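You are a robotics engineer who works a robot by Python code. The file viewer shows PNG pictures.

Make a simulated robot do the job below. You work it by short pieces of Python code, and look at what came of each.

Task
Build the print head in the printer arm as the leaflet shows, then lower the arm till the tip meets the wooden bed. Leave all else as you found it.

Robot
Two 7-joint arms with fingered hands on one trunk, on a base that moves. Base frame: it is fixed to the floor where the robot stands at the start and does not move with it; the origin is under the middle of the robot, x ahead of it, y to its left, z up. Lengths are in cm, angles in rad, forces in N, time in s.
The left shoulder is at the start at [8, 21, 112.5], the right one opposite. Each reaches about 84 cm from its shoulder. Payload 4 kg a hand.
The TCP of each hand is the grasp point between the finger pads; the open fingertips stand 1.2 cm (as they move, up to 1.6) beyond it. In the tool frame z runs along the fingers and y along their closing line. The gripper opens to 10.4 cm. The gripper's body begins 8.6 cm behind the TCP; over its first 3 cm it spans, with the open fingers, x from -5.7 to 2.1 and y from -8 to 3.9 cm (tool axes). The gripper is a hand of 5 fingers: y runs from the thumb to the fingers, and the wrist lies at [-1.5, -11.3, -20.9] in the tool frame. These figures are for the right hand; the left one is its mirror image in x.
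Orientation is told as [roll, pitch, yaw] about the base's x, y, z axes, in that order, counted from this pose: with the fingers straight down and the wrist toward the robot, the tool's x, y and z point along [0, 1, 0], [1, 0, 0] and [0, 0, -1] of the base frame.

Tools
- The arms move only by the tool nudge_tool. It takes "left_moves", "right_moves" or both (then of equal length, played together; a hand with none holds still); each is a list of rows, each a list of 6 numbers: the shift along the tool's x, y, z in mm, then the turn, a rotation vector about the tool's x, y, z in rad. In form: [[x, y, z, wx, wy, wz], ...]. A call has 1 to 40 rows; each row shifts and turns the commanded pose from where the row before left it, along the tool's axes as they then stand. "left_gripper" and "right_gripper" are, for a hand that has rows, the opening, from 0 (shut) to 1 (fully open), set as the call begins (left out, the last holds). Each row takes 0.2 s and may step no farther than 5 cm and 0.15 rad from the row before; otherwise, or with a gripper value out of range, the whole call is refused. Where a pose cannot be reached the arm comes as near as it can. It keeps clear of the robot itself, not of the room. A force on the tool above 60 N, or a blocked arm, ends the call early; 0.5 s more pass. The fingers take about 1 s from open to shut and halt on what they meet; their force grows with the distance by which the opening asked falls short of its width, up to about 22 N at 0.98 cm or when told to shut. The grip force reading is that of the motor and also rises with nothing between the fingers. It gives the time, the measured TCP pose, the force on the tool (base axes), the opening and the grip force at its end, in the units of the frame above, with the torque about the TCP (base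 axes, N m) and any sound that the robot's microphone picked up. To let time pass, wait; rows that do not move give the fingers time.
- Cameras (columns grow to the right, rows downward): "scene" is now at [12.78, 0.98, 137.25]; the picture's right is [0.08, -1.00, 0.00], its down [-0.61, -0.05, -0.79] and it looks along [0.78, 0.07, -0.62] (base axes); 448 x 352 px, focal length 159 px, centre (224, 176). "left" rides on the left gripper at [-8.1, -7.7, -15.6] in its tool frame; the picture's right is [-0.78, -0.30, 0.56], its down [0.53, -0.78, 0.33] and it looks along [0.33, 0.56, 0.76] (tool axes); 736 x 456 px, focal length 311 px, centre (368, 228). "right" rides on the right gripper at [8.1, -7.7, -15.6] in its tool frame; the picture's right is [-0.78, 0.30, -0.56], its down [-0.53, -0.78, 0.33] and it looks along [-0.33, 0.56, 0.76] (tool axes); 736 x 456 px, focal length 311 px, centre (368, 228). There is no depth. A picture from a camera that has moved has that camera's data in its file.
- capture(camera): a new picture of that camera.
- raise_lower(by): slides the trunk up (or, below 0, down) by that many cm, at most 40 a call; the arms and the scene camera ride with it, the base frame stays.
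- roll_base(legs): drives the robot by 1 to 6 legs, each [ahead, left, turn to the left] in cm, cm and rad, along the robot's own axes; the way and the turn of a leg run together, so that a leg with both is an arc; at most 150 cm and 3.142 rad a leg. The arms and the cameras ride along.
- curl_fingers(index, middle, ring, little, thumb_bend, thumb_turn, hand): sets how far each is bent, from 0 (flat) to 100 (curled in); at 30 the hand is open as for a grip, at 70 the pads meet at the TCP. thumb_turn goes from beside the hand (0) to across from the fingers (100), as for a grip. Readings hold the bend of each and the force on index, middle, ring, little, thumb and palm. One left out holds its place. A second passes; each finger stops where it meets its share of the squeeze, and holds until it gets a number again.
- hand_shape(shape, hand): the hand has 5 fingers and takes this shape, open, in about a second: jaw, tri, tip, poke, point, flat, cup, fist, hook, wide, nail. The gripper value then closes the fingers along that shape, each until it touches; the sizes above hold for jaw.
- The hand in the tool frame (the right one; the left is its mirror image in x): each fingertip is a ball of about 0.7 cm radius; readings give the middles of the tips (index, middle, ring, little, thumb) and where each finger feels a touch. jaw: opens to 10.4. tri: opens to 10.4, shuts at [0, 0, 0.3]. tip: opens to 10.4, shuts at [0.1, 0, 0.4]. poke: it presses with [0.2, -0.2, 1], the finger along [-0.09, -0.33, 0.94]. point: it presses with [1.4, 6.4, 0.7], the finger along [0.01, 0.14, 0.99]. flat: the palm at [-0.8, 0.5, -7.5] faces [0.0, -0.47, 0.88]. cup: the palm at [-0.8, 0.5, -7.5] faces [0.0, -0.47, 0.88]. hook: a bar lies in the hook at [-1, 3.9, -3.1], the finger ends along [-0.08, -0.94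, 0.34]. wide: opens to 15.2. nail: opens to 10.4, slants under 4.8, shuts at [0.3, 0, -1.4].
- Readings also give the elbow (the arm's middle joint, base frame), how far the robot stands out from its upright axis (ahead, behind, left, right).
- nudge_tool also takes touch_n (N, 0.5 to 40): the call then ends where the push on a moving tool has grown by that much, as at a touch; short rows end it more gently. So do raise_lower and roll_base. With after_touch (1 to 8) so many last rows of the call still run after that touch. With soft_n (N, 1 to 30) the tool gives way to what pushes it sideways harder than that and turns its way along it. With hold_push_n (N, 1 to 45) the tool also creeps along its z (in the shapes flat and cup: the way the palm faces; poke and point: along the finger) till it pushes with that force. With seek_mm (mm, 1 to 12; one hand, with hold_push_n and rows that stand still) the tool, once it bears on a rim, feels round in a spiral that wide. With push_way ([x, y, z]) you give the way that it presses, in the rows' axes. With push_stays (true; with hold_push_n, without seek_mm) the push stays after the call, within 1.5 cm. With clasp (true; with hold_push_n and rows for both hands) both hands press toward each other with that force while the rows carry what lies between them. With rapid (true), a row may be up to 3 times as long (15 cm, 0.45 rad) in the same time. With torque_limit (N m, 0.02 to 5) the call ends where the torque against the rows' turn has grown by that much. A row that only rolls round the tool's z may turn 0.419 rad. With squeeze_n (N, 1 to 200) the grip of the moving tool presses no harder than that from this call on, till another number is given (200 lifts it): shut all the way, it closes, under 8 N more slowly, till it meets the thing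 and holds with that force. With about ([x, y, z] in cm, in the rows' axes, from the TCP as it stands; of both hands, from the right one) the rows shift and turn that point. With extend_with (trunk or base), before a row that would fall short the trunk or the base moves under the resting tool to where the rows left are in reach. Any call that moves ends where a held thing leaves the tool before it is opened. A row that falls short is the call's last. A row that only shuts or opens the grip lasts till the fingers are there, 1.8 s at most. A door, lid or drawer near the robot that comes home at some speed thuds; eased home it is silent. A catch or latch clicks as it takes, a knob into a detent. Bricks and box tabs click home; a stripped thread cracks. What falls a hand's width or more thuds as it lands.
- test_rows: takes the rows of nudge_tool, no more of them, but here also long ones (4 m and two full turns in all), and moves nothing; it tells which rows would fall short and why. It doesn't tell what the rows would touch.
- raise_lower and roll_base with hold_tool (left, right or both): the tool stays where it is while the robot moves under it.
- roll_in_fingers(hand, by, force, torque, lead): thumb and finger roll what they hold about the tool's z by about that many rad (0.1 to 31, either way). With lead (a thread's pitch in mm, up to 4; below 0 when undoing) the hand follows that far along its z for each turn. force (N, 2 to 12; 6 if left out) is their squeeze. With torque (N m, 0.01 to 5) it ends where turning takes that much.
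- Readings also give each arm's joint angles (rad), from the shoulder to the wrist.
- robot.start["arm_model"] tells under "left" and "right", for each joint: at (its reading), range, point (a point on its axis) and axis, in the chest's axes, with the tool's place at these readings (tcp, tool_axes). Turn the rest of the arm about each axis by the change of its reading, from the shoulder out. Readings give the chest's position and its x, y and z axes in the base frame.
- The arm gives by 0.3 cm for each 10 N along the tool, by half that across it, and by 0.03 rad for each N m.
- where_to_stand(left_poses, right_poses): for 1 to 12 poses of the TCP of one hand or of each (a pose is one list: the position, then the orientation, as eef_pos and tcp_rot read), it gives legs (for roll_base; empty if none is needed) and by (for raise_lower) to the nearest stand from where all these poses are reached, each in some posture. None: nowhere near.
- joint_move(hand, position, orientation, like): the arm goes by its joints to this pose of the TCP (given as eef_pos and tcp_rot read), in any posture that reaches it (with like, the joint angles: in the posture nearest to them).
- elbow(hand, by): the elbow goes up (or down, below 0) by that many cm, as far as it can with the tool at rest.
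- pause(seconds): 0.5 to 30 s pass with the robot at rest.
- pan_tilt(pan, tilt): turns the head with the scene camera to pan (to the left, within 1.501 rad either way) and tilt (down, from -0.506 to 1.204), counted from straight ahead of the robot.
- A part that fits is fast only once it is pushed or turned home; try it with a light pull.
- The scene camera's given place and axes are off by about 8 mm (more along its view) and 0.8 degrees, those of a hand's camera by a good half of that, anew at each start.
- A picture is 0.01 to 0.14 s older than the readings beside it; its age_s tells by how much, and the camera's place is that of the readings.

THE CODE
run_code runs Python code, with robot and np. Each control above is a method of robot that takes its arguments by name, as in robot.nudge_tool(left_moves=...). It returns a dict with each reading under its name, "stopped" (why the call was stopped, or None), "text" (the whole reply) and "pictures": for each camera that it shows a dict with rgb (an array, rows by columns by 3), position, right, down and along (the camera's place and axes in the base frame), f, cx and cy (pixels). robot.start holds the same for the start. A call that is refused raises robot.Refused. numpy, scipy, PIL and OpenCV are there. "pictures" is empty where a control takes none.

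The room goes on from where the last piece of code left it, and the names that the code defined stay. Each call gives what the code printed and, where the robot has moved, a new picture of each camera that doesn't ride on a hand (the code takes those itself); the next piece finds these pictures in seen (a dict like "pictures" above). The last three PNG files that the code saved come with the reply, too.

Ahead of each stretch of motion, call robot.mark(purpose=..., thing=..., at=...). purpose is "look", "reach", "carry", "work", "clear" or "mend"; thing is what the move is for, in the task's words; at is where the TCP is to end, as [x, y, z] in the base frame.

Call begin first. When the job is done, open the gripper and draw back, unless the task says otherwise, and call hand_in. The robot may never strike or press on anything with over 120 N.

Request:
begin()

```text
The code runs in /workdir/runs/start0.
time_s: 0.0
left_eef_pos: [49.02, 34.78, 104.57]
left_tcp_rot: [-0.002, 0.0, 0.001]
left_force: [-0.2, -0.5, -0.1]
left_moment: [0.01, 0.03, 0.02]
left_opening: 10.36
left_finger_force: 0.0
left_shape: jaw
left_bend: [30.0, 30.0, 30.0, 30.0, 30.0, 97.0]
left_finger forces: [0.0, 0.0, 0.0, 0.0, 0.1, 0.0]
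left_fingertips: [[-0.65, 5.78, 0.34], [1.05, 5.89, 0.38], [2.84, 5.98, -0.09], [4.33, 5.71, -1.91], [-0.01, -5.87, 0.26]]
left_joint angles: [0.841, 1.154, -0.447, 1.74, 0.803, -2.014, 0.145]
left_elbow: [25.18, 41.5, 98.84]
right_eef_pos: [48.37, -9.29, 99.77]
right_tcp_rot: [0.001, 0.001, 0.001]
right_force: [-0.8, 0.4, -0.1]
right_moment: [-0.01, -0.01, 0.0]
right_opening: 10.33
right_finger_force: 0.1
right_shape: jaw
right_bend: [30.0, 30.0, 30.0, 30.0, 30.0, 97.0]
right_finger forces: [0.1, 0.1, 0.1, 0.0, 0.1, 0.0]
right_fingertips: [[0.58, 5.84, 0.34], [-1.09, 5.91, 0.36], [-2.78, 5.89, -0.01], [-4.3, 5.69, -1.93], [0.0, -5.99, 0.14]]
right_joint angles: [-0.742, 0.967, 0.487, 1.908, -0.653, -2.014, -0.211]
right_elbow: [24.58, -4.31, 93.71]
trunk travel left (down, up): [-50.0, 34.0]
robot x, y, heading: [0.21, -0.0, 0.003]
stands out: [56.7, 27.0, 48.4, 30.0]
chest position: [0.35, 0.18, 112.49]
chest axes: [[1.0, 0.0, -0.0026], [0.0, 1.0, -0.0013], [0.0026, 0.0013, 1.0]]
head pan, tilt: [0.084, 0.661]
at 0 s; pictures: scene
```

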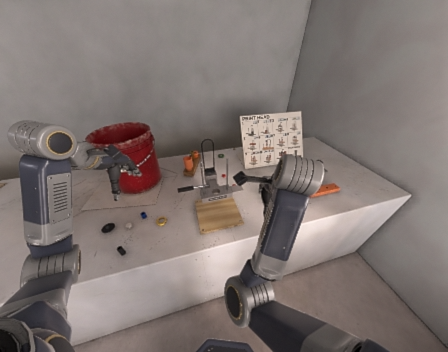

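```python
from PIL import Image
import numpy as np, json
def save(p,name,scale=1,crop=None):
    im=Image.fromarray(np.asarray(p['rgb']).astype(np.uint8))
    if crop: im=im.crop(crop)
    if scale!=1: im=im.resize((int(im.width*scale),int(im.height*scale)),Image.LANCZOS)
    im.save(name)
print(robot.start.keys())
print(robot.start['arm_model'])
P={}
for c in ['scene','left','right']:
    r=robot.capture(camera=c)
    P[c]=r['pictures'][c]
    print({k:v for k,v in P[c].items() if k!='rgb'})
save(P['scene'],'s.png',3)
save(P['left'],'l.png',2)
save(P['right'],'r.png',2)
```

```text
dict_keys(['stopped', 'text', 'time_s', 'left_eef_pos', 'left_tcp_rot', 'left_force', 'left_moment', 'left_opening', 'left_finger_force', 'left_shape', 'left_bend', 'left_finger forces', 'left_fingertips', 'left_joint angles', 'left_elbow', 'right_eef_pos', 'right_tcp_rot', 'right_force', 'right_moment', 'right_opening', 'right_finger_force', 'right_shape', 'right_bend', 'right_finger forces', 'right_fingertips', 'right_joint angles', 'right_elbow', 'trunk travel left (down, up)', 'robot x, y, heading', 'stands out', 'chest position', 'chest axes', 'head pan, tilt', 'pictures', 'arm_model'])
{'left': {'at': [0.84038, 1.15419, -0.44698, 1.74044, 0.80285, -2.01428, 0.14556], 'range': [[-1.8675, 1.8675], [-1.15192, 2.16421], [-2.56563, 2.56563], [0.03491, 2.56563], [-2.86234, 2.86234], [-2.00713, 2.00713], [-3.00197, 3.00197]], 'point': [[7.69, 20.85, 7.06], [7.71, 20.86, 0.06], [13.21, 26.99, -3.56], [24.92, 41.34, -13.66], [27.86, 38.73, -4.68], [37.09, 36.03, 13.31], [41.32, 36.04, 7.74]], 'axis': [[-0.0026, -0.0013, 1.0], [0.7449, -0.6672, 0.0011], [-0.6111, -0.6817, 0.4023], [0.556, -0.7314, -0.3948], [-0.4521, 0.1324, -0.8821], [-0.1155, -0.9893, -0.0893], [-0.6049, -0.0013, 0.7963]], 'slides':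 [False, False, False, False, False, False, False], 'tcp': [48.51, 34.56, -7.57], 'tool_axes': [[0.0, 1.0, 0.0016], [1.0, 0.0, 0.0039], [0.0039, 0.0016, -1.0]]}, 'right': {'at': [-0.74107, 0.96726, 0.48782, 1.90799, -0.65223, -2.01376, -0.21171], 'range': [[-1.8675, 1.8675], [-1.15192, 2.16421], [-2.56563, 2.56563], [0.03491, 2.56563], [-2.86234, 2.86234], [-2.00713, 2.00713], [-3.00197, 3.00197]], 'point': [[7.69, -21.15, 7.0], [7.71, -21.14, 0.0], [13.19, -16.13, -5.08], [24.61, -4.43, -18.41], [27.27, -7.32, -9.43], [36.34, -11.23, 8.42], [40.57, -11.22, 2.85]], 'axis': [[0.0026, 0.0013, -1.0], [0.6751, -0.7377, 0.0008], [0.6088, 0.5566, -0.5653], [0.4012, -0.8307, -0.3859], [0.4444, -0.1918, 0.875], [-0.1674, -0.9774, -0.1293], [0.6047, 0.0018, -0.7965]], 'slides': [False, False, False, False, False, False, False], 'tcp': [47.76, -9.68, -12.46], 'tool_axes': [[0.0, 1.0, 0.0023], [1.0, 0.0, 0.0036], [0.0036, 0.0023, -1.0]]}}
{'position': array([ 12.78,   0.98, 137.25]), 'right': array([ 0.0844, -0.9964,  0.0011]), 'down': array([-0.6147, -0.0529, -0.787 ]), 'along': array([ 0.7842,  0.0657, -0.617 ]), 'f': 159.1, 'cx': 224.0, 'cy': 176.0, 'age_s': 0.035}
{'position': array([ 41.31,  26.77, 119.94]), 'right': array([-0.2955, -0.7771, -0.5557]), 'down': array([-0.7771,  0.5339, -0.3334]), 'along': array([ 0.5558,  0.3333, -0.7616]), 'f': 310.9, 'cx': 368.0, 'cy': 228.0, 'age_s': 0.033}
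{'position': array([ 40.73,  -1.33, 115.49]), 'right': array([ 0.2966, -0.7757,  0.5569]), 'down': array([-0.7778, -0.5346, -0.3304]), 'along': array([ 0.554 , -0.3352, -0.762 ]), 'f': 310.9, 'cx': 368.0, 'cy': 228.0, 'age_s': 0.033}
at 0 s; pictures: s.png, l.png, r.png
```

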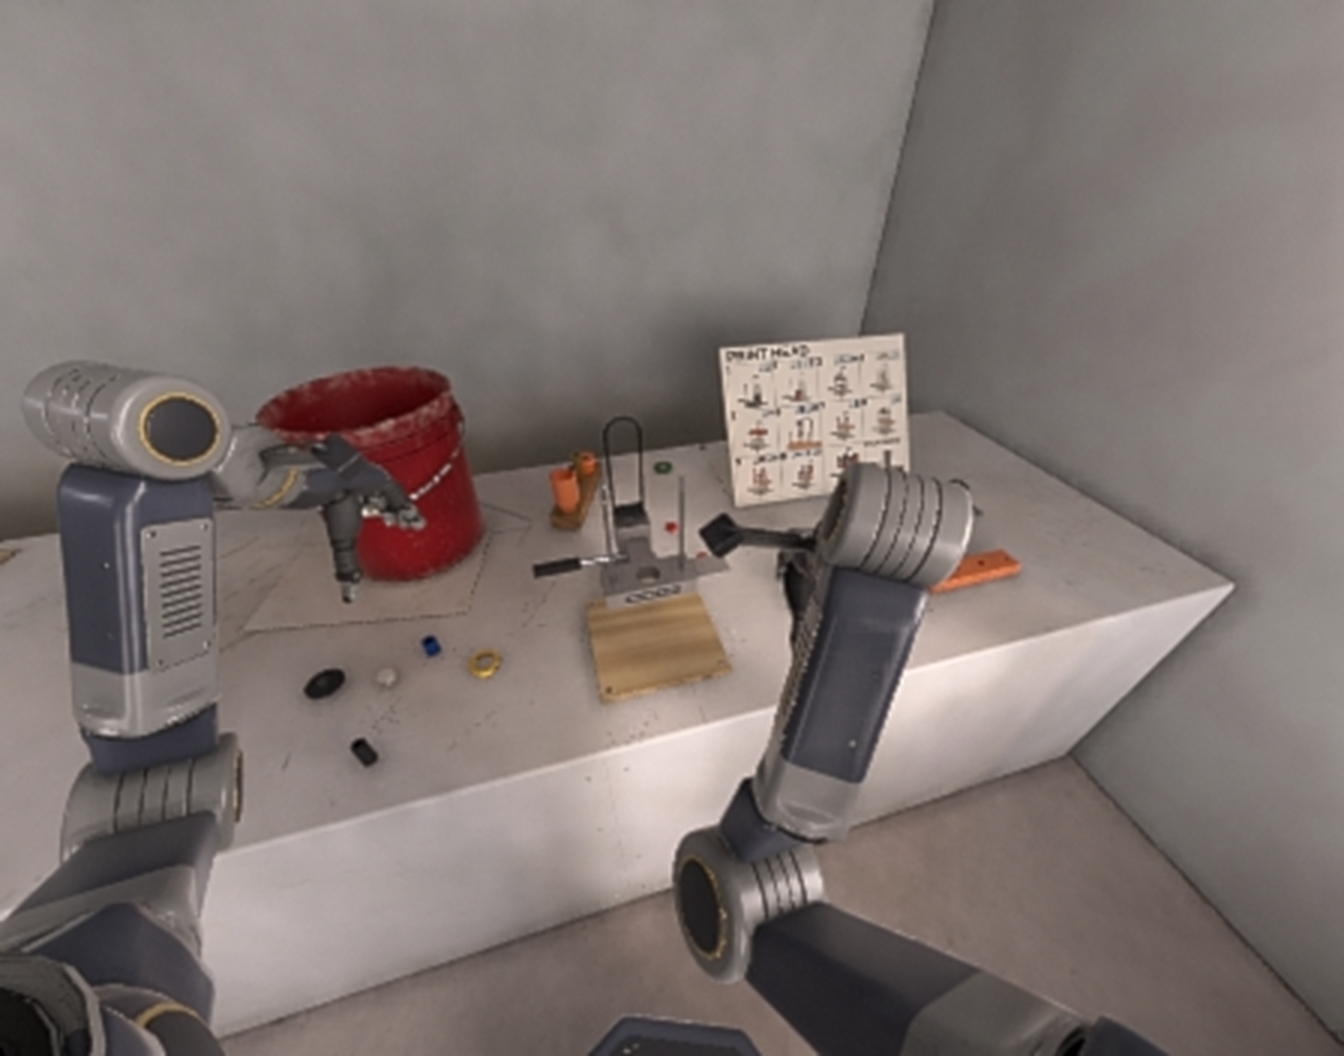

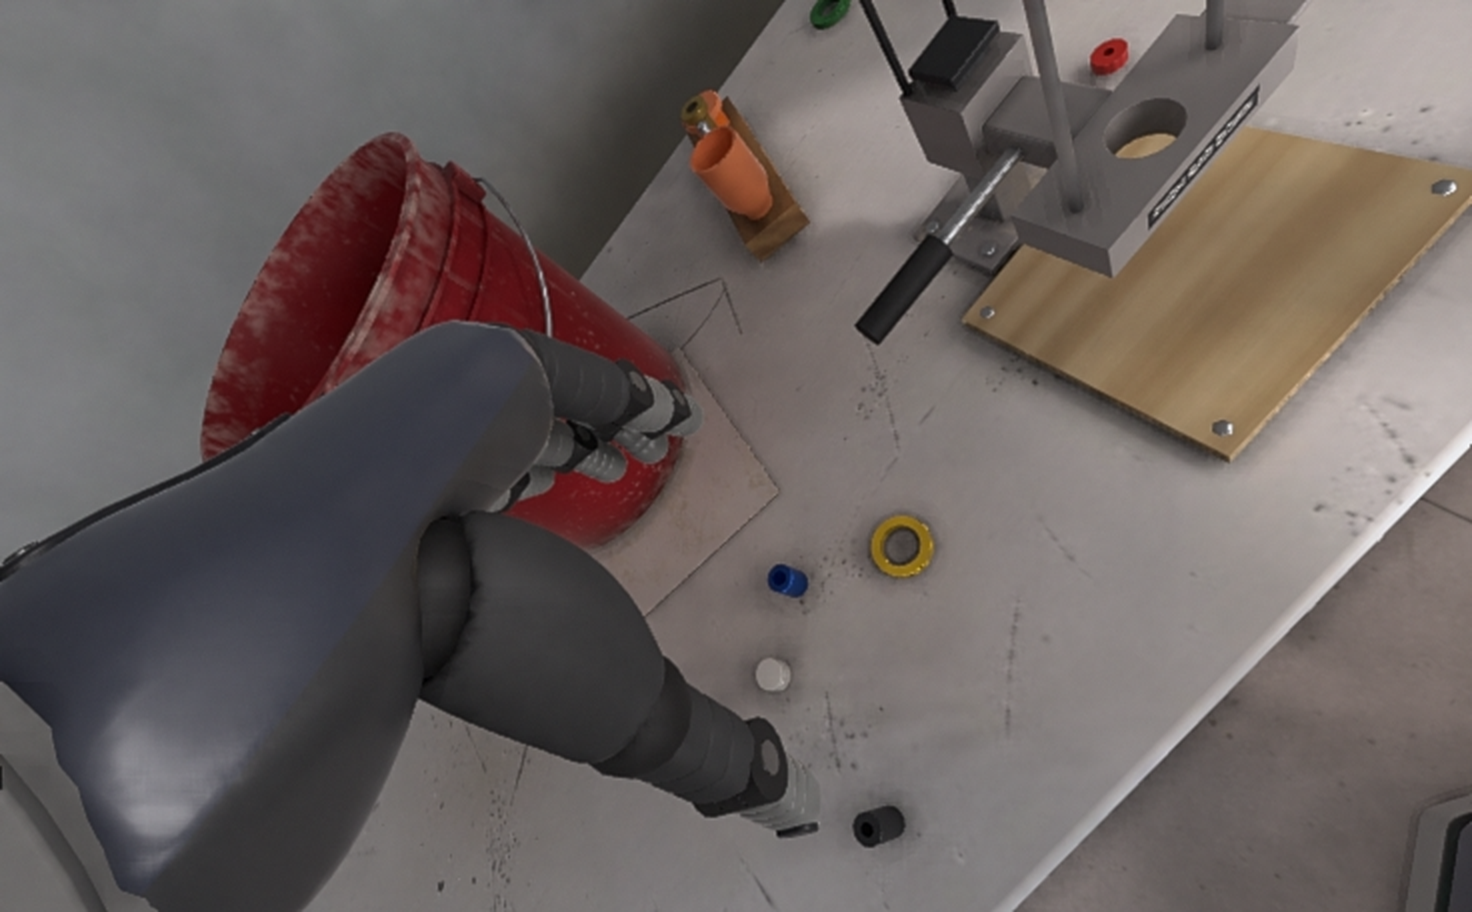

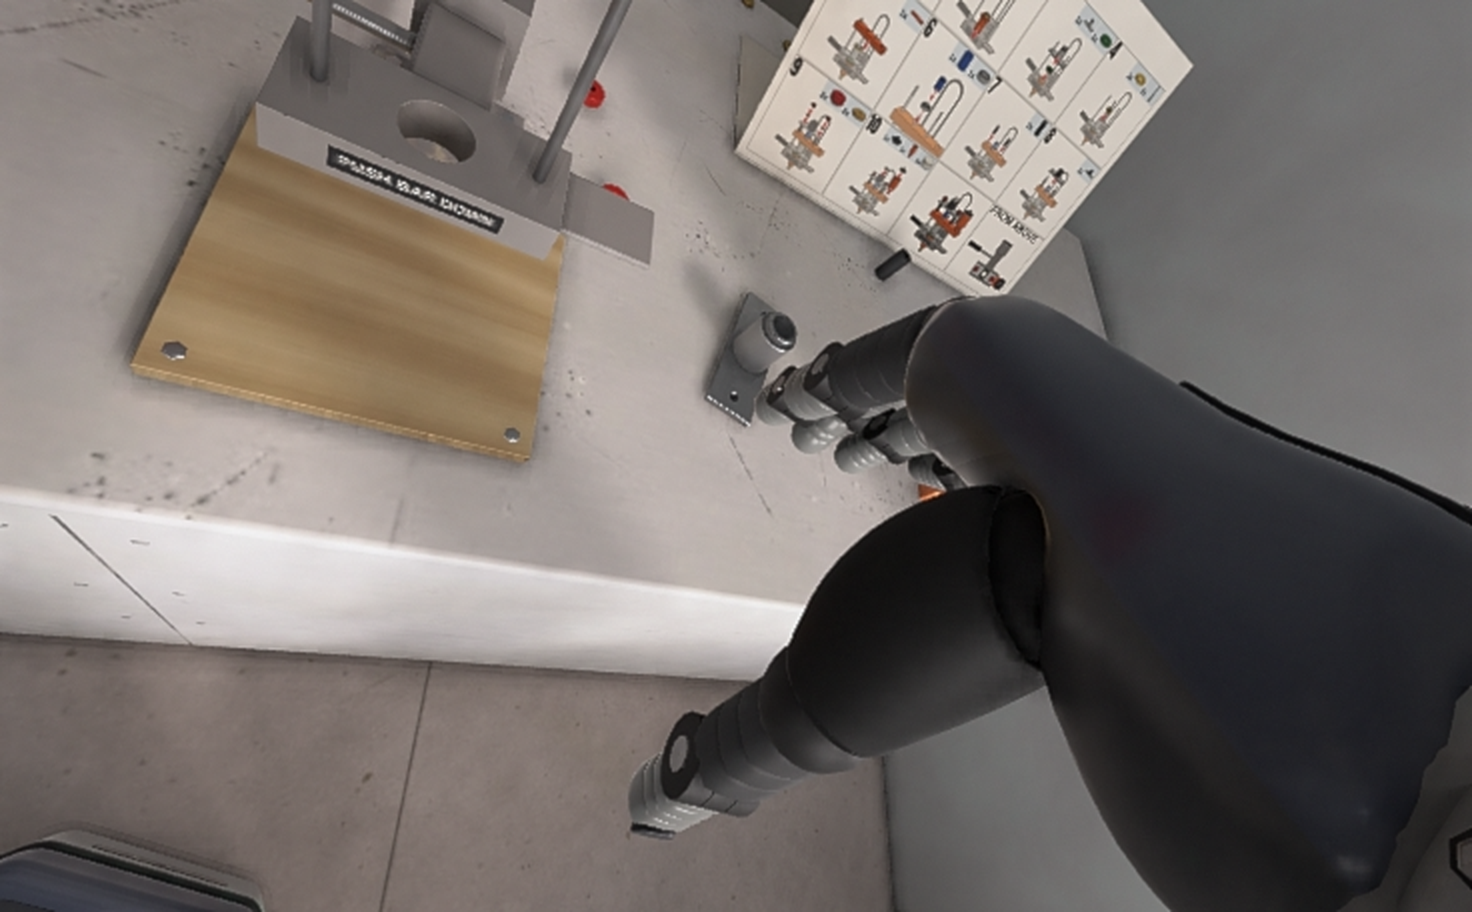

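```python
import cv2
from scipy.spatial.transform import Rotation as Rot
def ray(p,u,v):
    d=np.array(p['along'])+(u-p['cx'])/p['f']*np.array(p['right'])+(v-p['cy'])/p['f']*np.array(p['down'])
    return np.array(p['position'],float), d/np.linalg.norm(d)
def proj(p,X):
    d=np.asarray(X,float)-np.array(p['position'])
    z=d@np.array(p['along'])
    return np.array([p['cx']+p['f']*(d@np.array(p['right']))/z, p['cy']+p['f']*(d@np.array(p['down']))/z]).T
def onz(p,u,v,z):
    o,d=ray(p,u,v); return o+d*(z-o[2])/d[2]
def tri(*obs):
    A=np.zeros((3,3));b=np.zeros(3);rs=[]
    for p,u,v in obs:
        o,d=ray(p,u,v);M=np.eye(3)-np.outer(d,d);A+=M;b+=M@o;rs.append((o,M))
    X=np.linalg.solve(A,b)
    return X,[round(float(np.linalg.norm(M@(X-o))),2) for o,M in rs]
S,L,R=P['scene'],P['left'],P['right']
print('bed bolt FL',tri((L,1222/2,428/2),(R,174/2,350/2),(S,609/3,690/3)))
print('bed bolt FR',tri((L,1443/2,187/2),(R,512/2,435/2),(S,722/3,668/3)))
print('rod L base',tri((L,1074/2,207/2),(R,319/2,76/2)))
print('rod R base',tri((L,1213/2,45/2),(R,541/2,178/2)))
print('hole',tri((L,1145/2,128/2),(R,437/2,131/2),(S,648/3,574/3)))
print('red',tri((L,1109/2,56/2),(R,592/2,94/2),(S,671/3,527/3)))
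print('yellow',tri((L,901/2,545/2),(S,485/3,663/3)))
print('leaf BL',tri((R,736/2,150/2),(S,736/3,506/3)))
print('leaf TR',tri((R,1193/2,66/2),(S,904/3,333/3)))
save(R,'r.png',5,(360,0,610,160))
save(S,'s.png',8,(170,100,350,240))
```

```text
bed bolt FL (array([55.70880904, 14.74388754, 71.33115439]), [0.45, 0.62, 0.79])
bed bolt FR (array([62.58325068, -3.43834331, 70.43820114]), [0.85, 0.6, 1.23])
rod L base (array([67.85513564, 15.38707343, 84.99059514]), [0.0, 0.0])
rod R base (array([72.00276271,  4.38245354, 84.84920685]), [0.1, 0.1])
hole (array([69.64131329,  9.77389717, 84.21367825]), [0.51, 0.74, 1.19])
red (array([79.49029278,  6.27352774, 84.53361195]), [2.09, 1.95, 0.6])
yellow (array([61.87175867, 38.33609182, 65.96018807]), [0.13, 0.13])
leaf BL (array([72.54617801, -3.77424361, 95.13202297]), [0.0, 0.0])
leaf TR (array([131.11636853, -42.44993171, 104.94620183]), [0.23, 0.23])
at 0 s; pictures: r.png, s.png
```

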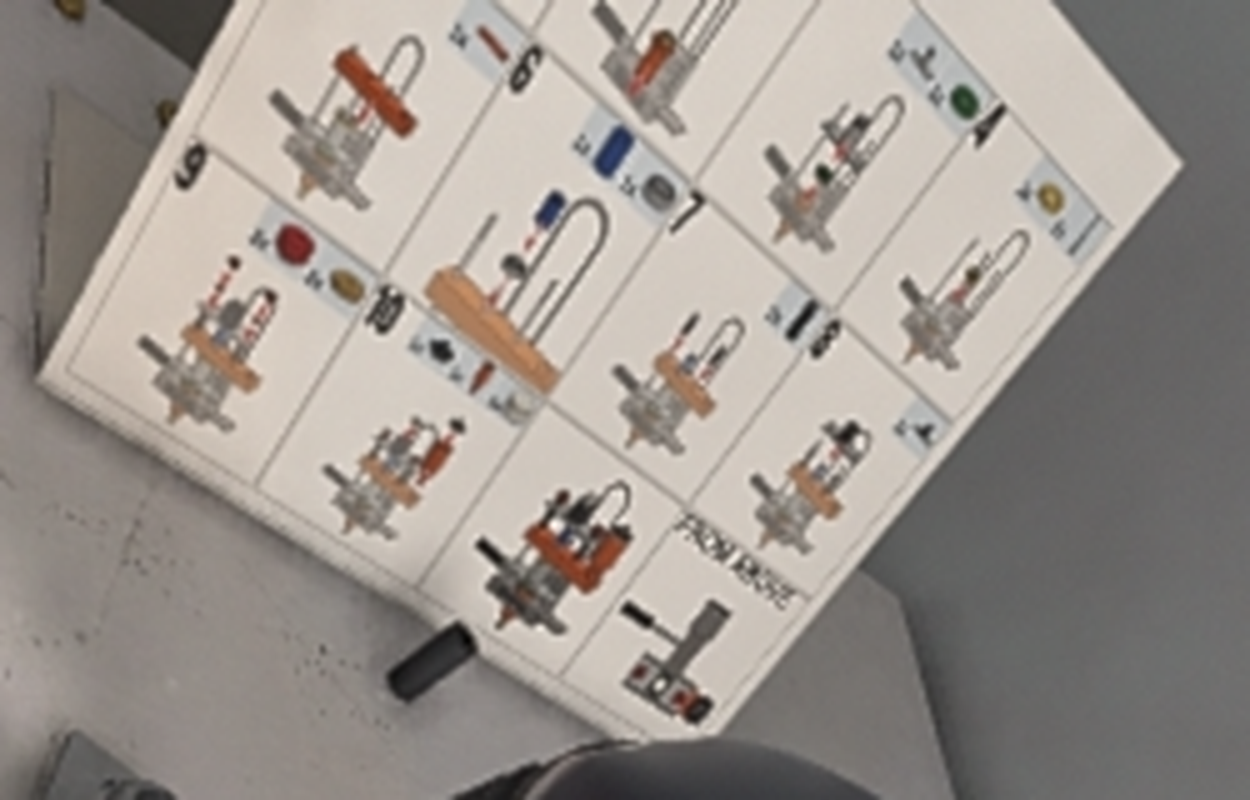

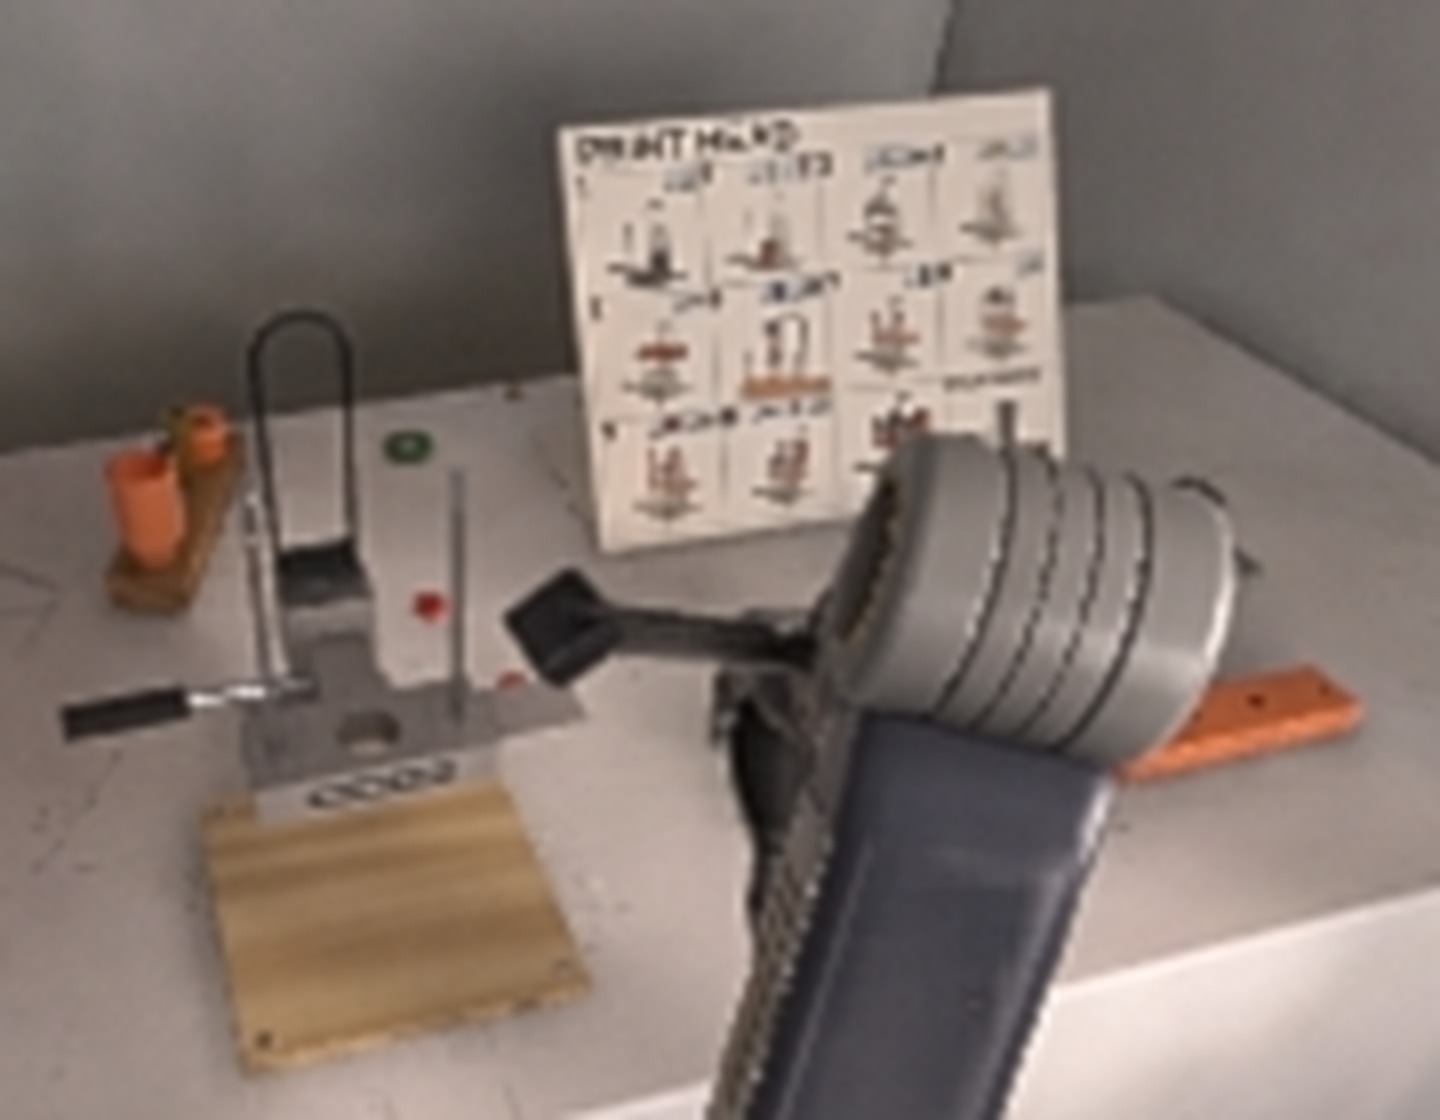

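```python
np.set_printoptions(precision=2,suppress=True,linewidth=150)
for n,(u,v) in dict(leafBL=(736,506),yellow=(485,665),blue=(431,649),white=(386,679),black=(367,757),knob=(324,686),green=(662,468),red=(671,528),stand=(567,525),tabFR=(1233,587),tabF1=(215,855),tabF2=(770,712),tabBR=(940,411),tabB=(520,470),orange=(1010,565),brass=(702,448),bucket=(420,580)).items():
    print(n,onz(S,u/3,v/3,69.5))
print()
for n,(u,v) in dict(leafBL=(736,150),leafBR=(995,305),black=(883,274),red=(592,96),red2=(614,195),motor=(735,395),e1=(0,492),e2=(800,605)).items():
    print(n,onz(R,u/2,v/2,69.5))
print()
for n,(u,v) in dict(yellow=(903,548),blue=(795,585),white=(775,677),black=(893,822),green=(830,12),red=(1109,58),stand=(764,260),e1=(1005,912),e2=(1472,440)).items():
    print(n,onz(L,u/2,v/2,69.5))
```

```text
leafBL [108.92  -6.66  69.5 ]
yellow [58.95 36.4  69.5 ]
blue [61.35 47.03 69.5 ]
white [54.93 51.48 69.5 ]
black [42.41 47.07 69.5 ]
knob [52.83 60.73 69.5 ]
green [125.2   13.17  69.5 ]
red [98.87  8.42 69.5 ]
stand [97.92 32.54 69.5 ]
tabFR [  89.5  -104.68   69.5 ]
tabF1 [29.3  58.56 69.5 ]
tabF2 [ 54.35 -10.75  69.5 ]
tabBR [169.93 -75.94  69.5 ]
tabB [120.83  51.55  69.5 ]
orange [ 92.44 -63.45  69.5 ]
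brass [137.45   2.65  69.5 ]
bucket [77.58 57.43 69.5 ]

leafBL [112.6   -6.86  69.5 ]
leafBR [129.32 -55.37  69.5 ]
black [114.14 -32.54  69.5 ]
red [102.23   8.79  69.5 ]
red2 [92.35  1.27 69.5 ]
motor [ 80.38 -19.05  69.5 ]
e1 [45.77 16.3  69.5 ]
e2 [ 64.09 -33.2   69.5 ]

yellow [60.3  37.46 69.5 ]
blue [62.24 47.91 69.5 ]
white [55.7  52.92 69.5 ]
black [42.4 47.5 69.5]
green [129.81  13.04  69.5 ]
red [91.43 -0.39 69.5 ]
stand [99.59 36.39 69.5 ]
e1 [35.57 42.5  69.5 ]
e2 [49.39  5.31 69.5 ]
at 0 s; pictures: none, as the robot has not moved
```

```python
print('green',tri((L,830/2,12/2),(S,662/3,468/3)))
print('red2',tri((L,1109/2,57/2),(R,614/2,195/2)))
print('brass',tri((S,702/3,448/3),(R,747/2,3/2)))
robot.mark(purpose='look',thing='table and print head parts',at=[49,34.8,104.6])
r=robot.pan_tilt(pan=1.15,tilt=0.5)
print(r['text'])
S2=robot.capture(camera='scene')['pictures']['scene']
save(S2,'s.png',3)
```

```text
green (array([126.37,  13.36,  70.14]), [1.16, 1.16])
red2 (array([88.71,  1.11, 72.55]), [0.15, 0.15])
brass (array([117.88,   1.92,  80.3 ]), [0.49, 0.49])
time_s: 1.7
left_eef_pos: [49.05, 34.78, 104.58]
left_tcp_rot: [-0.002, 0.0, 0.001]
left_force: [-0.2, -0.6, -0.9]
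left_moment: [-0.03, -0.04, -0.03]
left_opening: 10.36
left_finger_force: 0.0
left_shape: jaw
left_bend: [30.0, 30.0, 30.0, 30.0, 30.0, 97.0]
left_finger forces: [0.1, 0.0, 0.1, 0.1, 0.0, 0.0]
left_fingertips: [[-0.65, 5.78, 0.34], [1.05, 5.89, 0.38], [2.84, 5.98, -0.09], [4.33, 5.71, -1.91], [-0.01, -5.87, 0.26]]
left_joint angles: [0.84, 1.155, -0.447, 1.738, 0.803, -2.014, 0.147]
left_elbow: [25.18, 41.5, 98.84]
right_eef_pos: [48.4, -9.3, 99.78]
right_tcp_rot: [-0.001, 0.001, 0.001]
right_force: [1.0, -0.3, -0.2]
right_moment: [0.03, -0.03, 0.01]
right_opening: 10.33
right_finger_force: 0.0
right_shape: jaw
right_bend: [30.0, 30.0, 30.0, 30.0, 30.0, 97.0]
right_finger forces: [0.0, 0.0, 0.0, 0.1, 0.1, 0.0]
right_fingertips: [[0.58, 5.84, 0.34], [-1.09, 5.91, 0.36], [-2.78, 5.89, -0.01], [-4.3, 5.69, -1.93], [0.0, -5.99, 0.14]]
right_joint angles: [-0.74, 0.969, 0.487, 1.906, -0.653, -2.014, -0.213]
right_elbow: [25.01, -4.13, 94.15]
trunk travel left (down, up): [-50.0, 34.0]
robot x, y, heading: [0.21, -0.0, 0.003]
stands out: [56.7, 27.0, 48.4, 30.0]
chest position: [0.35, 0.19, 112.49]
chest axes: [[1.0, 0.0, -0.0025], [0.0, 1.0, -0.0013], [0.0025, 0.0013, 1.0]]
head pan, tilt: [1.148, 0.497]
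at 2 s; pictures: scene, s.png
```

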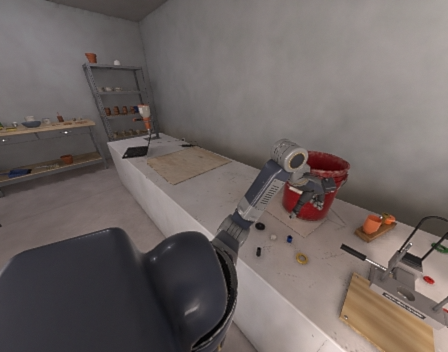

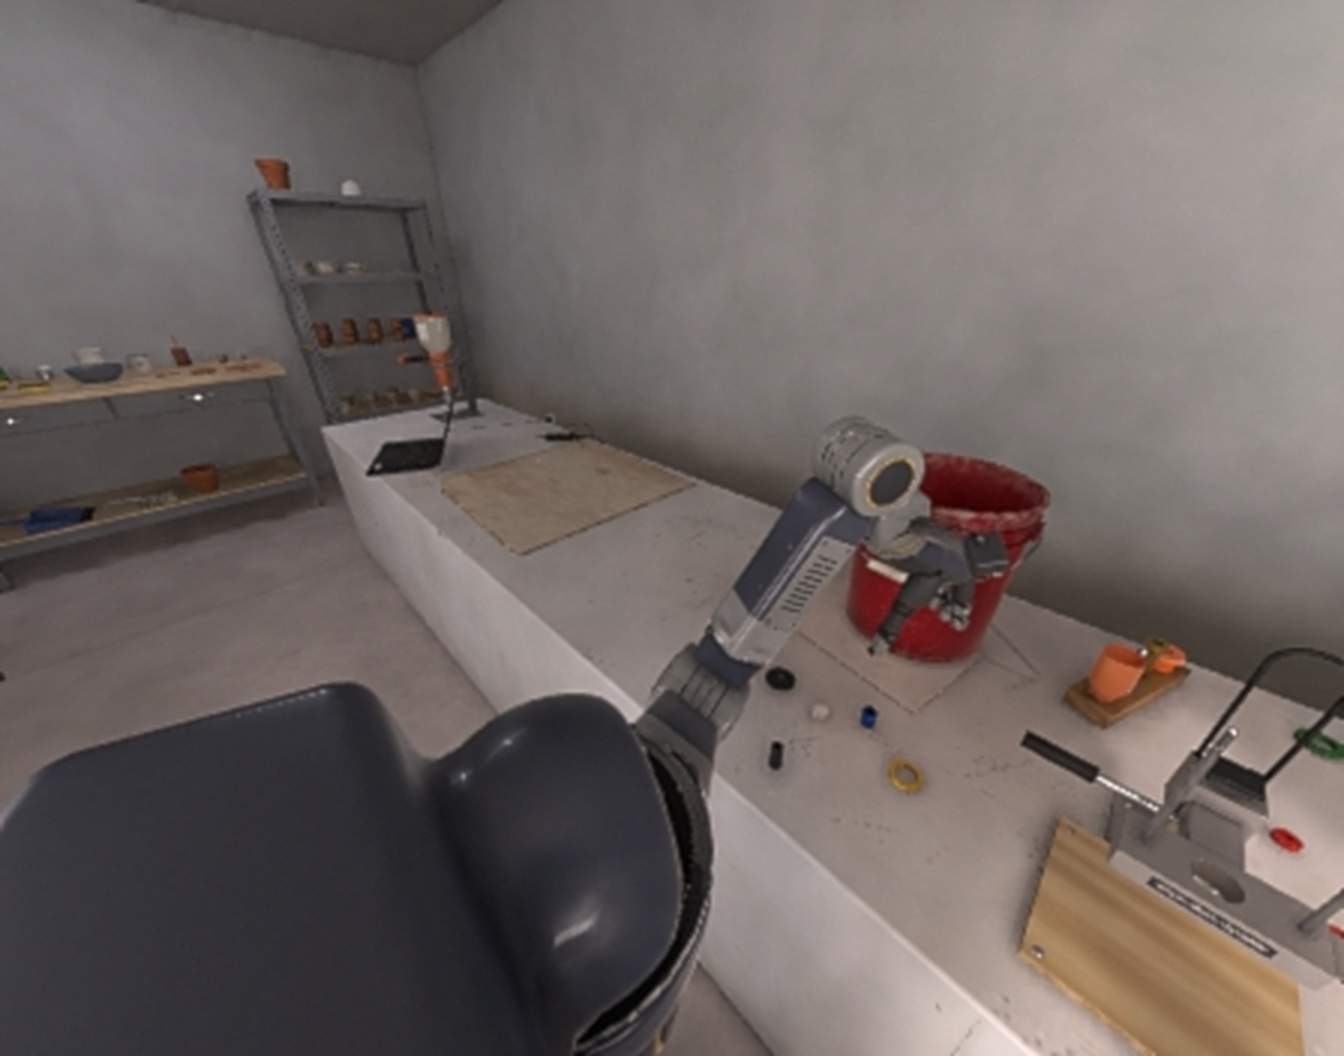

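```python
TH=np.radians(20.5)
nT=np.array([np.cos(TH),np.sin(TH),0]); lT=np.array([-np.sin(TH),np.cos(TH),0])
def dl(p): p=np.asarray(p,float); return np.array([p@nT-48.2,p@lT,p[2]])
def W(d,l,z): return nT*(d+48.2)+lT*l+np.array([0,0,z])
for n,(u,v) in dict(FL=(322,428),BL=(490,398),f1=(640,720),f2=(1030,1056),b1=(770,505),b2=(1240,682)).items():
    print(n,dl(onz(S2,u/3,v/3,69.5)))
print('floor', dl(onz(S2,470/3,680/3,0)),dl(onz(S2,318/3,505/3,0)),dl(onz(S2,365/3,548/3,0)))
for n,(u,v) in dict(leafBL=(736,506),BR=(910,481),tabFR=(1233,587),tabBR=(940,411),green=(662,468),brass=(702,448)).items():
    print(n,dl(onz(S,u/3,v/3,69.5)))
for (p,u,v) in [(S2,415/3,67/3),(S2,462/3,340/3),(S,860/3,330/3),(S,935/3,0)]:
    o,d=ray(p,u,v); print(dl(o),d@nT,d@lT,d[2])
print('green',dl(tri((L,830/2,12/2),(S,662/3,468/3),(S2,1320/3,744/3))[0]))
for pose in [[126.4,13.3,71,0,0,TH],[126.4,13.3,72,0,-0.8,TH],[101,8.6,71,0,0,TH]]:
    try:
        r=robot.where_to_stand(right_poses=[pose]); print(r['text'])
    except Exception as e: print(e)
```

```text
FL [  1.   291.36  69.5 ]
BL [ 88.33 290.84  69.5 ]
f1 [-1.93 50.7  69.5 ]
f2 [-0.9  -7.19 69.5 ]
b1 [85.39 84.83 69.5 ]
b2 [ 84.77 -23.02  69.5 ]
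floor [  0.01 155.14   0.  ] [ -4.56 376.25   0.  ] [  0.97 292.44   0.  ]
leafBL [ 51.49 -44.38  69.5 ]
BR [ 49.78 -92.75  69.5 ]
tabFR [  -1.03 -129.4    69.5 ]
tabBR [  84.38 -130.65   69.5 ]
green [ 73.69 -31.51  69.5 ]
brass [ 81.48 -45.66  69.5 ]
[-37.94   6.13 138.86] 0.3755365470249139 0.8932030178786531 0.24730683512808735
[-37.94   6.13 138.86] 0.37578389448056737 0.9195693795086091 -0.11479817472054749
[-35.89  -3.56 137.25] 0.779291478743854 -0.573844706525154 -0.2518075534019527
[-35.89  -3.56 137.25] 0.7965147307267959 -0.5830915907661811 0.15990147126585216
green [ 75.02 -31.91  69.8 ]
legs: None
by: None
legs: None
by: None
legs: [[22.5, -7.5, 0.0], [0.0, 0.0, 1.047]]
by: -20.0
at 2 s; pictures: scene
```

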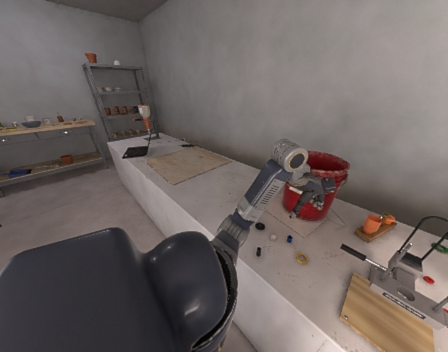

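```python
R0=np.array([[0,1,0],[1,0,0],[0,0,-1]],float).T
def Rm(rpy): return Rot.from_euler('xyz',rpy).as_matrix()@R0
def rpy_of(M): return Rot.from_matrix(M@R0.T).as_euler('xyz')
def ond(p,u,v,d0):
    o,d=ray(p,u,v); return o+d*(d0+48.2-o@nT)/(d@nT)
print('rod top',dl(ond(S,681/3,475/3,20.8)),'loop',dl(tri((S,622/3,417/3),(S2,1305/3,650/3))[0]),dl(ond(S,622/3,417/3,36)))
for dd in (56,60,64): print(dl(ond(S,719/3,347/3,dd)),dl(ond(S,904/3,333/3,dd)),dl(ond(R,1193/2,66/2,dd)))
ST=dict(robot.start)
def upd(r):
    global ST
    ST.update({k:v for k,v in r.items() if k not in('pictures',)}); return r
upd(r if 'left_eef_pos' in r else robot.start)
def pose(h): return np.array(ST[h+'_eef_pos'],float),Rm(ST[h+'_tcp_rot'])
CAM={}
for h,p in (('left',L),('right',R)):
    t,M=np.array(robot.start[h+'_eef_pos']),Rm(robot.start[h+'_tcp_rot'])
    CAM[h]=dict(t=M.T@(p['position']-t),R=M.T@np.array([p['right'],p['down'],p['along']]).T)
    print(CAM[h])
def vcam(h,t,M):
    c=CAM[h];A=M@c['R']
    return dict(position=t+M@c['t'],right=A[:,0],down=A[:,1],along=A[:,2],f=310.9,cx=368,cy=228)
mask=np.zeros((456,736),np.uint8)
cv2.fillPoly(mask,[np.array([(378,205),(400,178),(470,147),(510,147),(590,190),(736,255),(736,456),(570,456),(520,337),(410,385),(330,420),(312,395),(345,355),(400,320),(430,265),(470,245),(420,238)])],1)
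```

```text
rod top [ 20.8  -20.85 100.57] loop [ 51.48 -17.81  96.09] [ 36.   -15.29 103.48]
[ 56.   -39.18 106.65] [ 56.   -82.72 106.07] [ 56.   -81.66 105.62]
[ 60.   -40.73 105.32] [ 60.   -86.17 104.71] [ 60.   -85.64 105.03]
[ 64.   -42.28 103.99] [ 64.   -89.61 103.35] [ 64.   -89.62 104.43]
{'t': array([ -8.03,  -7.72, -15.35]), 'R': array([[-0.78,  0.54,  0.33],
       [-0.3 , -0.78,  0.56],
       [ 0.56,  0.33,  0.76]])}
{'t': array([  7.98,  -7.65, -15.7 ]), 'R': array([[-0.78, -0.53, -0.34],
       [ 0.3 , -0.78,  0.55],
       [-0.56,  0.33,  0.76]])}
at 2 s; pictures: none, as the robot has not moved
```

```python
from scipy.optimize import differential_evolution
dist=cv2.distanceTransform(1-mask,cv2.DIST_L2,3)
def leafpt(a,b): return W(52+13*b,-44.5-47.5*a,69.5+34*b)
G=np.array([leafpt(a,b) for a in np.linspace(0,1,7) for b in np.linspace(0,0.92,5)])
def cost(x,G=G):
    t=W(*x[:3]);M=Rm([x[3],x[4],TH+x[5]]);c=vcam('right',t,M)
    if ((G-c['position'])@c['along']).min()<5: return 1e4
    uv=proj(c,G);pen=0
    for u,v in uv:
        pen+=max(0,8-u)+max(0,u-728)+max(0,8-v)+max(0,v-448)
        if 0<=u<736 and 0<=v<456: pen+=max(0,8-dist[int(v),int(u)])*3
    e1=np.linalg.norm(proj(c,G+lT)-uv,axis=1);e2=np.linalg.norm(proj(c,G+W(13,0,34)/36.4-W(0,0,0)/36.4)-uv,axis=1)
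    return pen-10*min(e1.min(),e2.min())+2*np.linalg.norm(x[3:])
res=differential_evolution(cost,[(15,45),(-95,-50),(82,110),(-0.6,0.6),(-1.2,0),(-0.8,0.8)],seed=0,maxiter=60,tol=1e-3)
print(res.x,res.fun); x=res.x
c=vcam('right',W(*x[:3]),Rm([x[3],x[4],TH+x[5]]));print(dl(c['position']),proj(c,G[[0,4,-5,-1]]))

def rows_to(t0,M0,wps,step=3.5,astep=0.12,n=None):
    # wps: list of (pos,M); straight segments
    rows=[];t,M=np.array(t0,float),M0.copy()
    for (t1,M1) in wps:
        t1=np.array(t1,float)
        if M1 is None: M1=M
        rv=Rot.from_matrix(M.T@M1).as_rotvec()
        k=n or max(1,int(np.ceil(max(np.linalg.norm(t1-t)/step,np.linalg.norm(rv)/astep)-1e-9)))
        dt=(t1-t)/k; dR=Rot.from_rotvec(rv/k).as_matrix()
        for i in range(k):
            rows.append([float(a) for a in list(M.T@dt*10)+list(rv/k)]); M=M@dR
        t=t1
    return rows
def brief(r,h):
    print(h,'stop:',r.get('stopped'),'| dlz',dl(r[h+'_eef_pos']),'rot',np.round(np.array(r[h+'_tcp_rot'])-[0,0,TH],3).tolist(),'F',r[h+'_force'],'M',r[h+'_moment'],'open',r[h+'_opening'],'grip',r[h+'_finger_force'],'t',r['time_s'])
    for k in r:
        if k not in robot.start and k not in ('pictures','text'): print('  ',k,':',r[k])
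```

```text
[ 33.89 -90.88  89.16   0.5   -0.62  -0.08] -71.00588816973095
[ 17.49 -90.19  99.13] [[ 18.2  241.32]
 [ 86.81   8.  ]
 [349.12 338.62]
 [417.72 105.34]]
at 2 s; pictures: none, as the robot has not moved
```

```python
sol=[]
for a0,a1 in ((0,0.52),(0.48,1)):
    Gh=np.array([leafpt(a,b) for a in np.linspace(a0,a1,4) for b in np.linspace(0.02,0.9,5)])
    res=differential_evolution(lambda x:cost(x,Gh),[(15,44),(-92,-40),(84,110),(-0.3,0.3),(-1.2,0),(-0.5,0.6)],seed=0,maxiter=80,tol=1e-3)
    x=res.x;c=vcam('right',W(*x[:3]),Rm([x[3],x[4],TH+x[5]]));print(x,res.fun,dl(c['position']),proj(c,Gh[[0,4,-5,-1]]).tolist())
    sol.append(x)
print(robot.where_to_stand(right_poses=[list(W(*x[:3]))+[x[3],x[4],TH+x[5]] for x in sol])['text'])
```

```text
[ 43.99 -71.07  89.57   0.29  -0.61   0.1 ] -91.39290262288992 [ 27.54 -69.63  99.37] [[79.13650694597072, 275.1113845134771], [213.53324863711842, 8.19321963805021], [285.4071866665548, 377.8911972852176], [419.04235503499604, 112.48555099572427]]
[ 43.98 -89.69 101.05  -0.25  -0.45   0.58] -80.8396910273597 [ 27.05 -86.86 109.66] [[82.57790573729443, 216.4896089443662], [307.53095724300545, 74.22973495139246], [193.32021162280012, 389.43383174257144], [417.2198041568167, 246.1498241462852]]
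legs: [[37.5, -52.5, 0.0], [0.0, 0.0, 0.524]]
by: 0.0
at 2 s; pictures: scene
```

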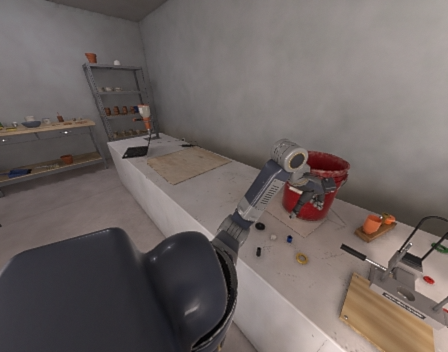

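```python
def base_to(d,l,head,**kw):
    x,y,h=ST['robot x, y, heading']
    T=W(d,l,0); dx,dy=T[0]-x,T[1]-y
    a=dx*np.cos(h)+dy*np.sin(h); b=-dx*np.sin(h)+dy*np.cos(h); tr=TH+head-h
    # a leg with way and turn is an arc: invert it
    if abs(tr)>1e-3:
        A=np.array([[np.sin(tr),-(1-np.cos(tr))],[1-np.cos(tr),np.sin(tr)]])/tr
        a,b=np.linalg.solve(A,[a,b])
    r=upd(robot.roll_base(legs=[[float(a),float(b),float(tr)]],**kw))
    x,y,h=r['robot x, y, heading'];print('base',r['stopped'],dl([x,y,0])[:2],round(h-TH,3),r['stands out'])
    return r
def go(h,wps,grip=None,step=3.5,astep=0.12,n=None,extra=0,**kw):
    t,M=pose(h)
    rows=rows_to(t,M,wps,step,astep,n)+[[0]*6]*extra
    a={h+'_moves':rows}
    if grip is not None: a[h+'_gripper']=grip
    r=upd(robot.nudge_tool(**a,**kw)); brief(r,h); return r
def O(roll=0,pitch=0,yaw=0):
    # orientation in the bench frame
    return Rot.from_euler('z',TH).as_matrix()@Rm([roll,pitch,yaw])
PIC={}
def cap(c,name=None):
    p=robot.capture(camera=c)['pictures'][c]
    if c!='scene': p['tcp']=pose(c)
    if name: PIC[name]=p
    return p
PIC.update(S=S,S2=S2,L=L,R=R)
robot.mark(purpose='look',thing='leaflet',at=list(W(40,-71,90)))
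upd(robot.pan_tilt(pan=0.0,tilt=0.65))
base_to(-31,-30,0)
r=go('right',[(W(40,-71,90),O(0.25,-0.6,0.1))])
print(r['text'])
p=cap('right','RA');save(p,'r.png',2)
p=cap('left','LA');save(p,'l.png',2)
p=cap('scene','SA');save(p,'s.png',3)
```

```text
base None [-31.34 -30.07] -0.006 [56.8, 27.0, 48.1, 30.3]
right stop: None | dlz [ 39.88 -70.85  90.17] rot [0.245, -0.598, 0.103] F [0.2, -0.1, 0.3] M [-0.02, -0.04, 0.01] open 10.4 grip 0.0 t 8.5
   right joints allow a turn about the tool's z of : [2.443, -0.524]
time_s: 8.5
left_eef_pos: [60.19, 27.16, 104.65]
left_tcp_rot: [-0.002, 0.002, 0.352]
left_force: [-0.2, 0.3, -0.5]
left_moment: [-0.01, 0.0, 0.03]
left_opening: 10.36
left_finger_force: 0.0
left_shape: jaw
left_bend: [30.0, 30.0, 30.0, 30.0, 30.0, 97.0]
left_finger forces: [0.0, 0.1, 0.1, 0.0, 0.1, 0.1]
left_fingertips: [[-0.65, 5.78, 0.34], [1.05, 5.89, 0.38], [2.84, 5.98, -0.09], [4.33, 5.71, -1.91], [-0.01, -5.87, 0.26]]
left_joint angles: [0.841, 1.155, -0.445, 1.74, 0.805, -2.016, 0.145]
left_elbow: [35.33, 25.13, 98.53]
right_eef_pos: [107.32, -35.52, 90.17]
right_tcp_rot: [0.245, -0.598, 0.461]
right_force: [0.2, -0.1, 0.3]
right_moment: [-0.02, -0.04, 0.01]
right_opening: 10.4
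right_finger_force: 0.0
right_shape: jaw
right_bend: [30.0, 30.0, 30.0, 30.0, 30.0, 97.0]
right_finger forces: [0.0, 0.1, 0.0, 0.0, 0.0, 0.0]
right_fingertips: [[0.58, 5.84, 0.34], [-1.09, 5.91, 0.36], [-2.78, 5.89, -0.01], [-4.3, 5.69, -1.93], [0.0, -5.99, 0.14]]
right_joint angles: [0.222, 1.087, 0.979, 0.831, 0.403, -1.23, -1.192]
right_elbow: [66.56, -34.2, 97.33]
right joints allow a turn about the tool's z of: [2.443, -0.524]
trunk travel left (down, up): [-50.0, 34.0]
robot x, y, heading: [26.04, -22.32, 0.355]
stands out: [78.3, 27.0, 48.3, 54.2]
chest position: [26.42, -22.18, 112.45]
chest axes: [[0.9386, 0.345, -0.0029], [-0.345, 0.9386, -0.0006], [0.0025, 0.0015, 1.0]]
head pan, tilt: [0.0, 0.648]
at 9 s; pictures: scene, r.png, l.png, s.png
```

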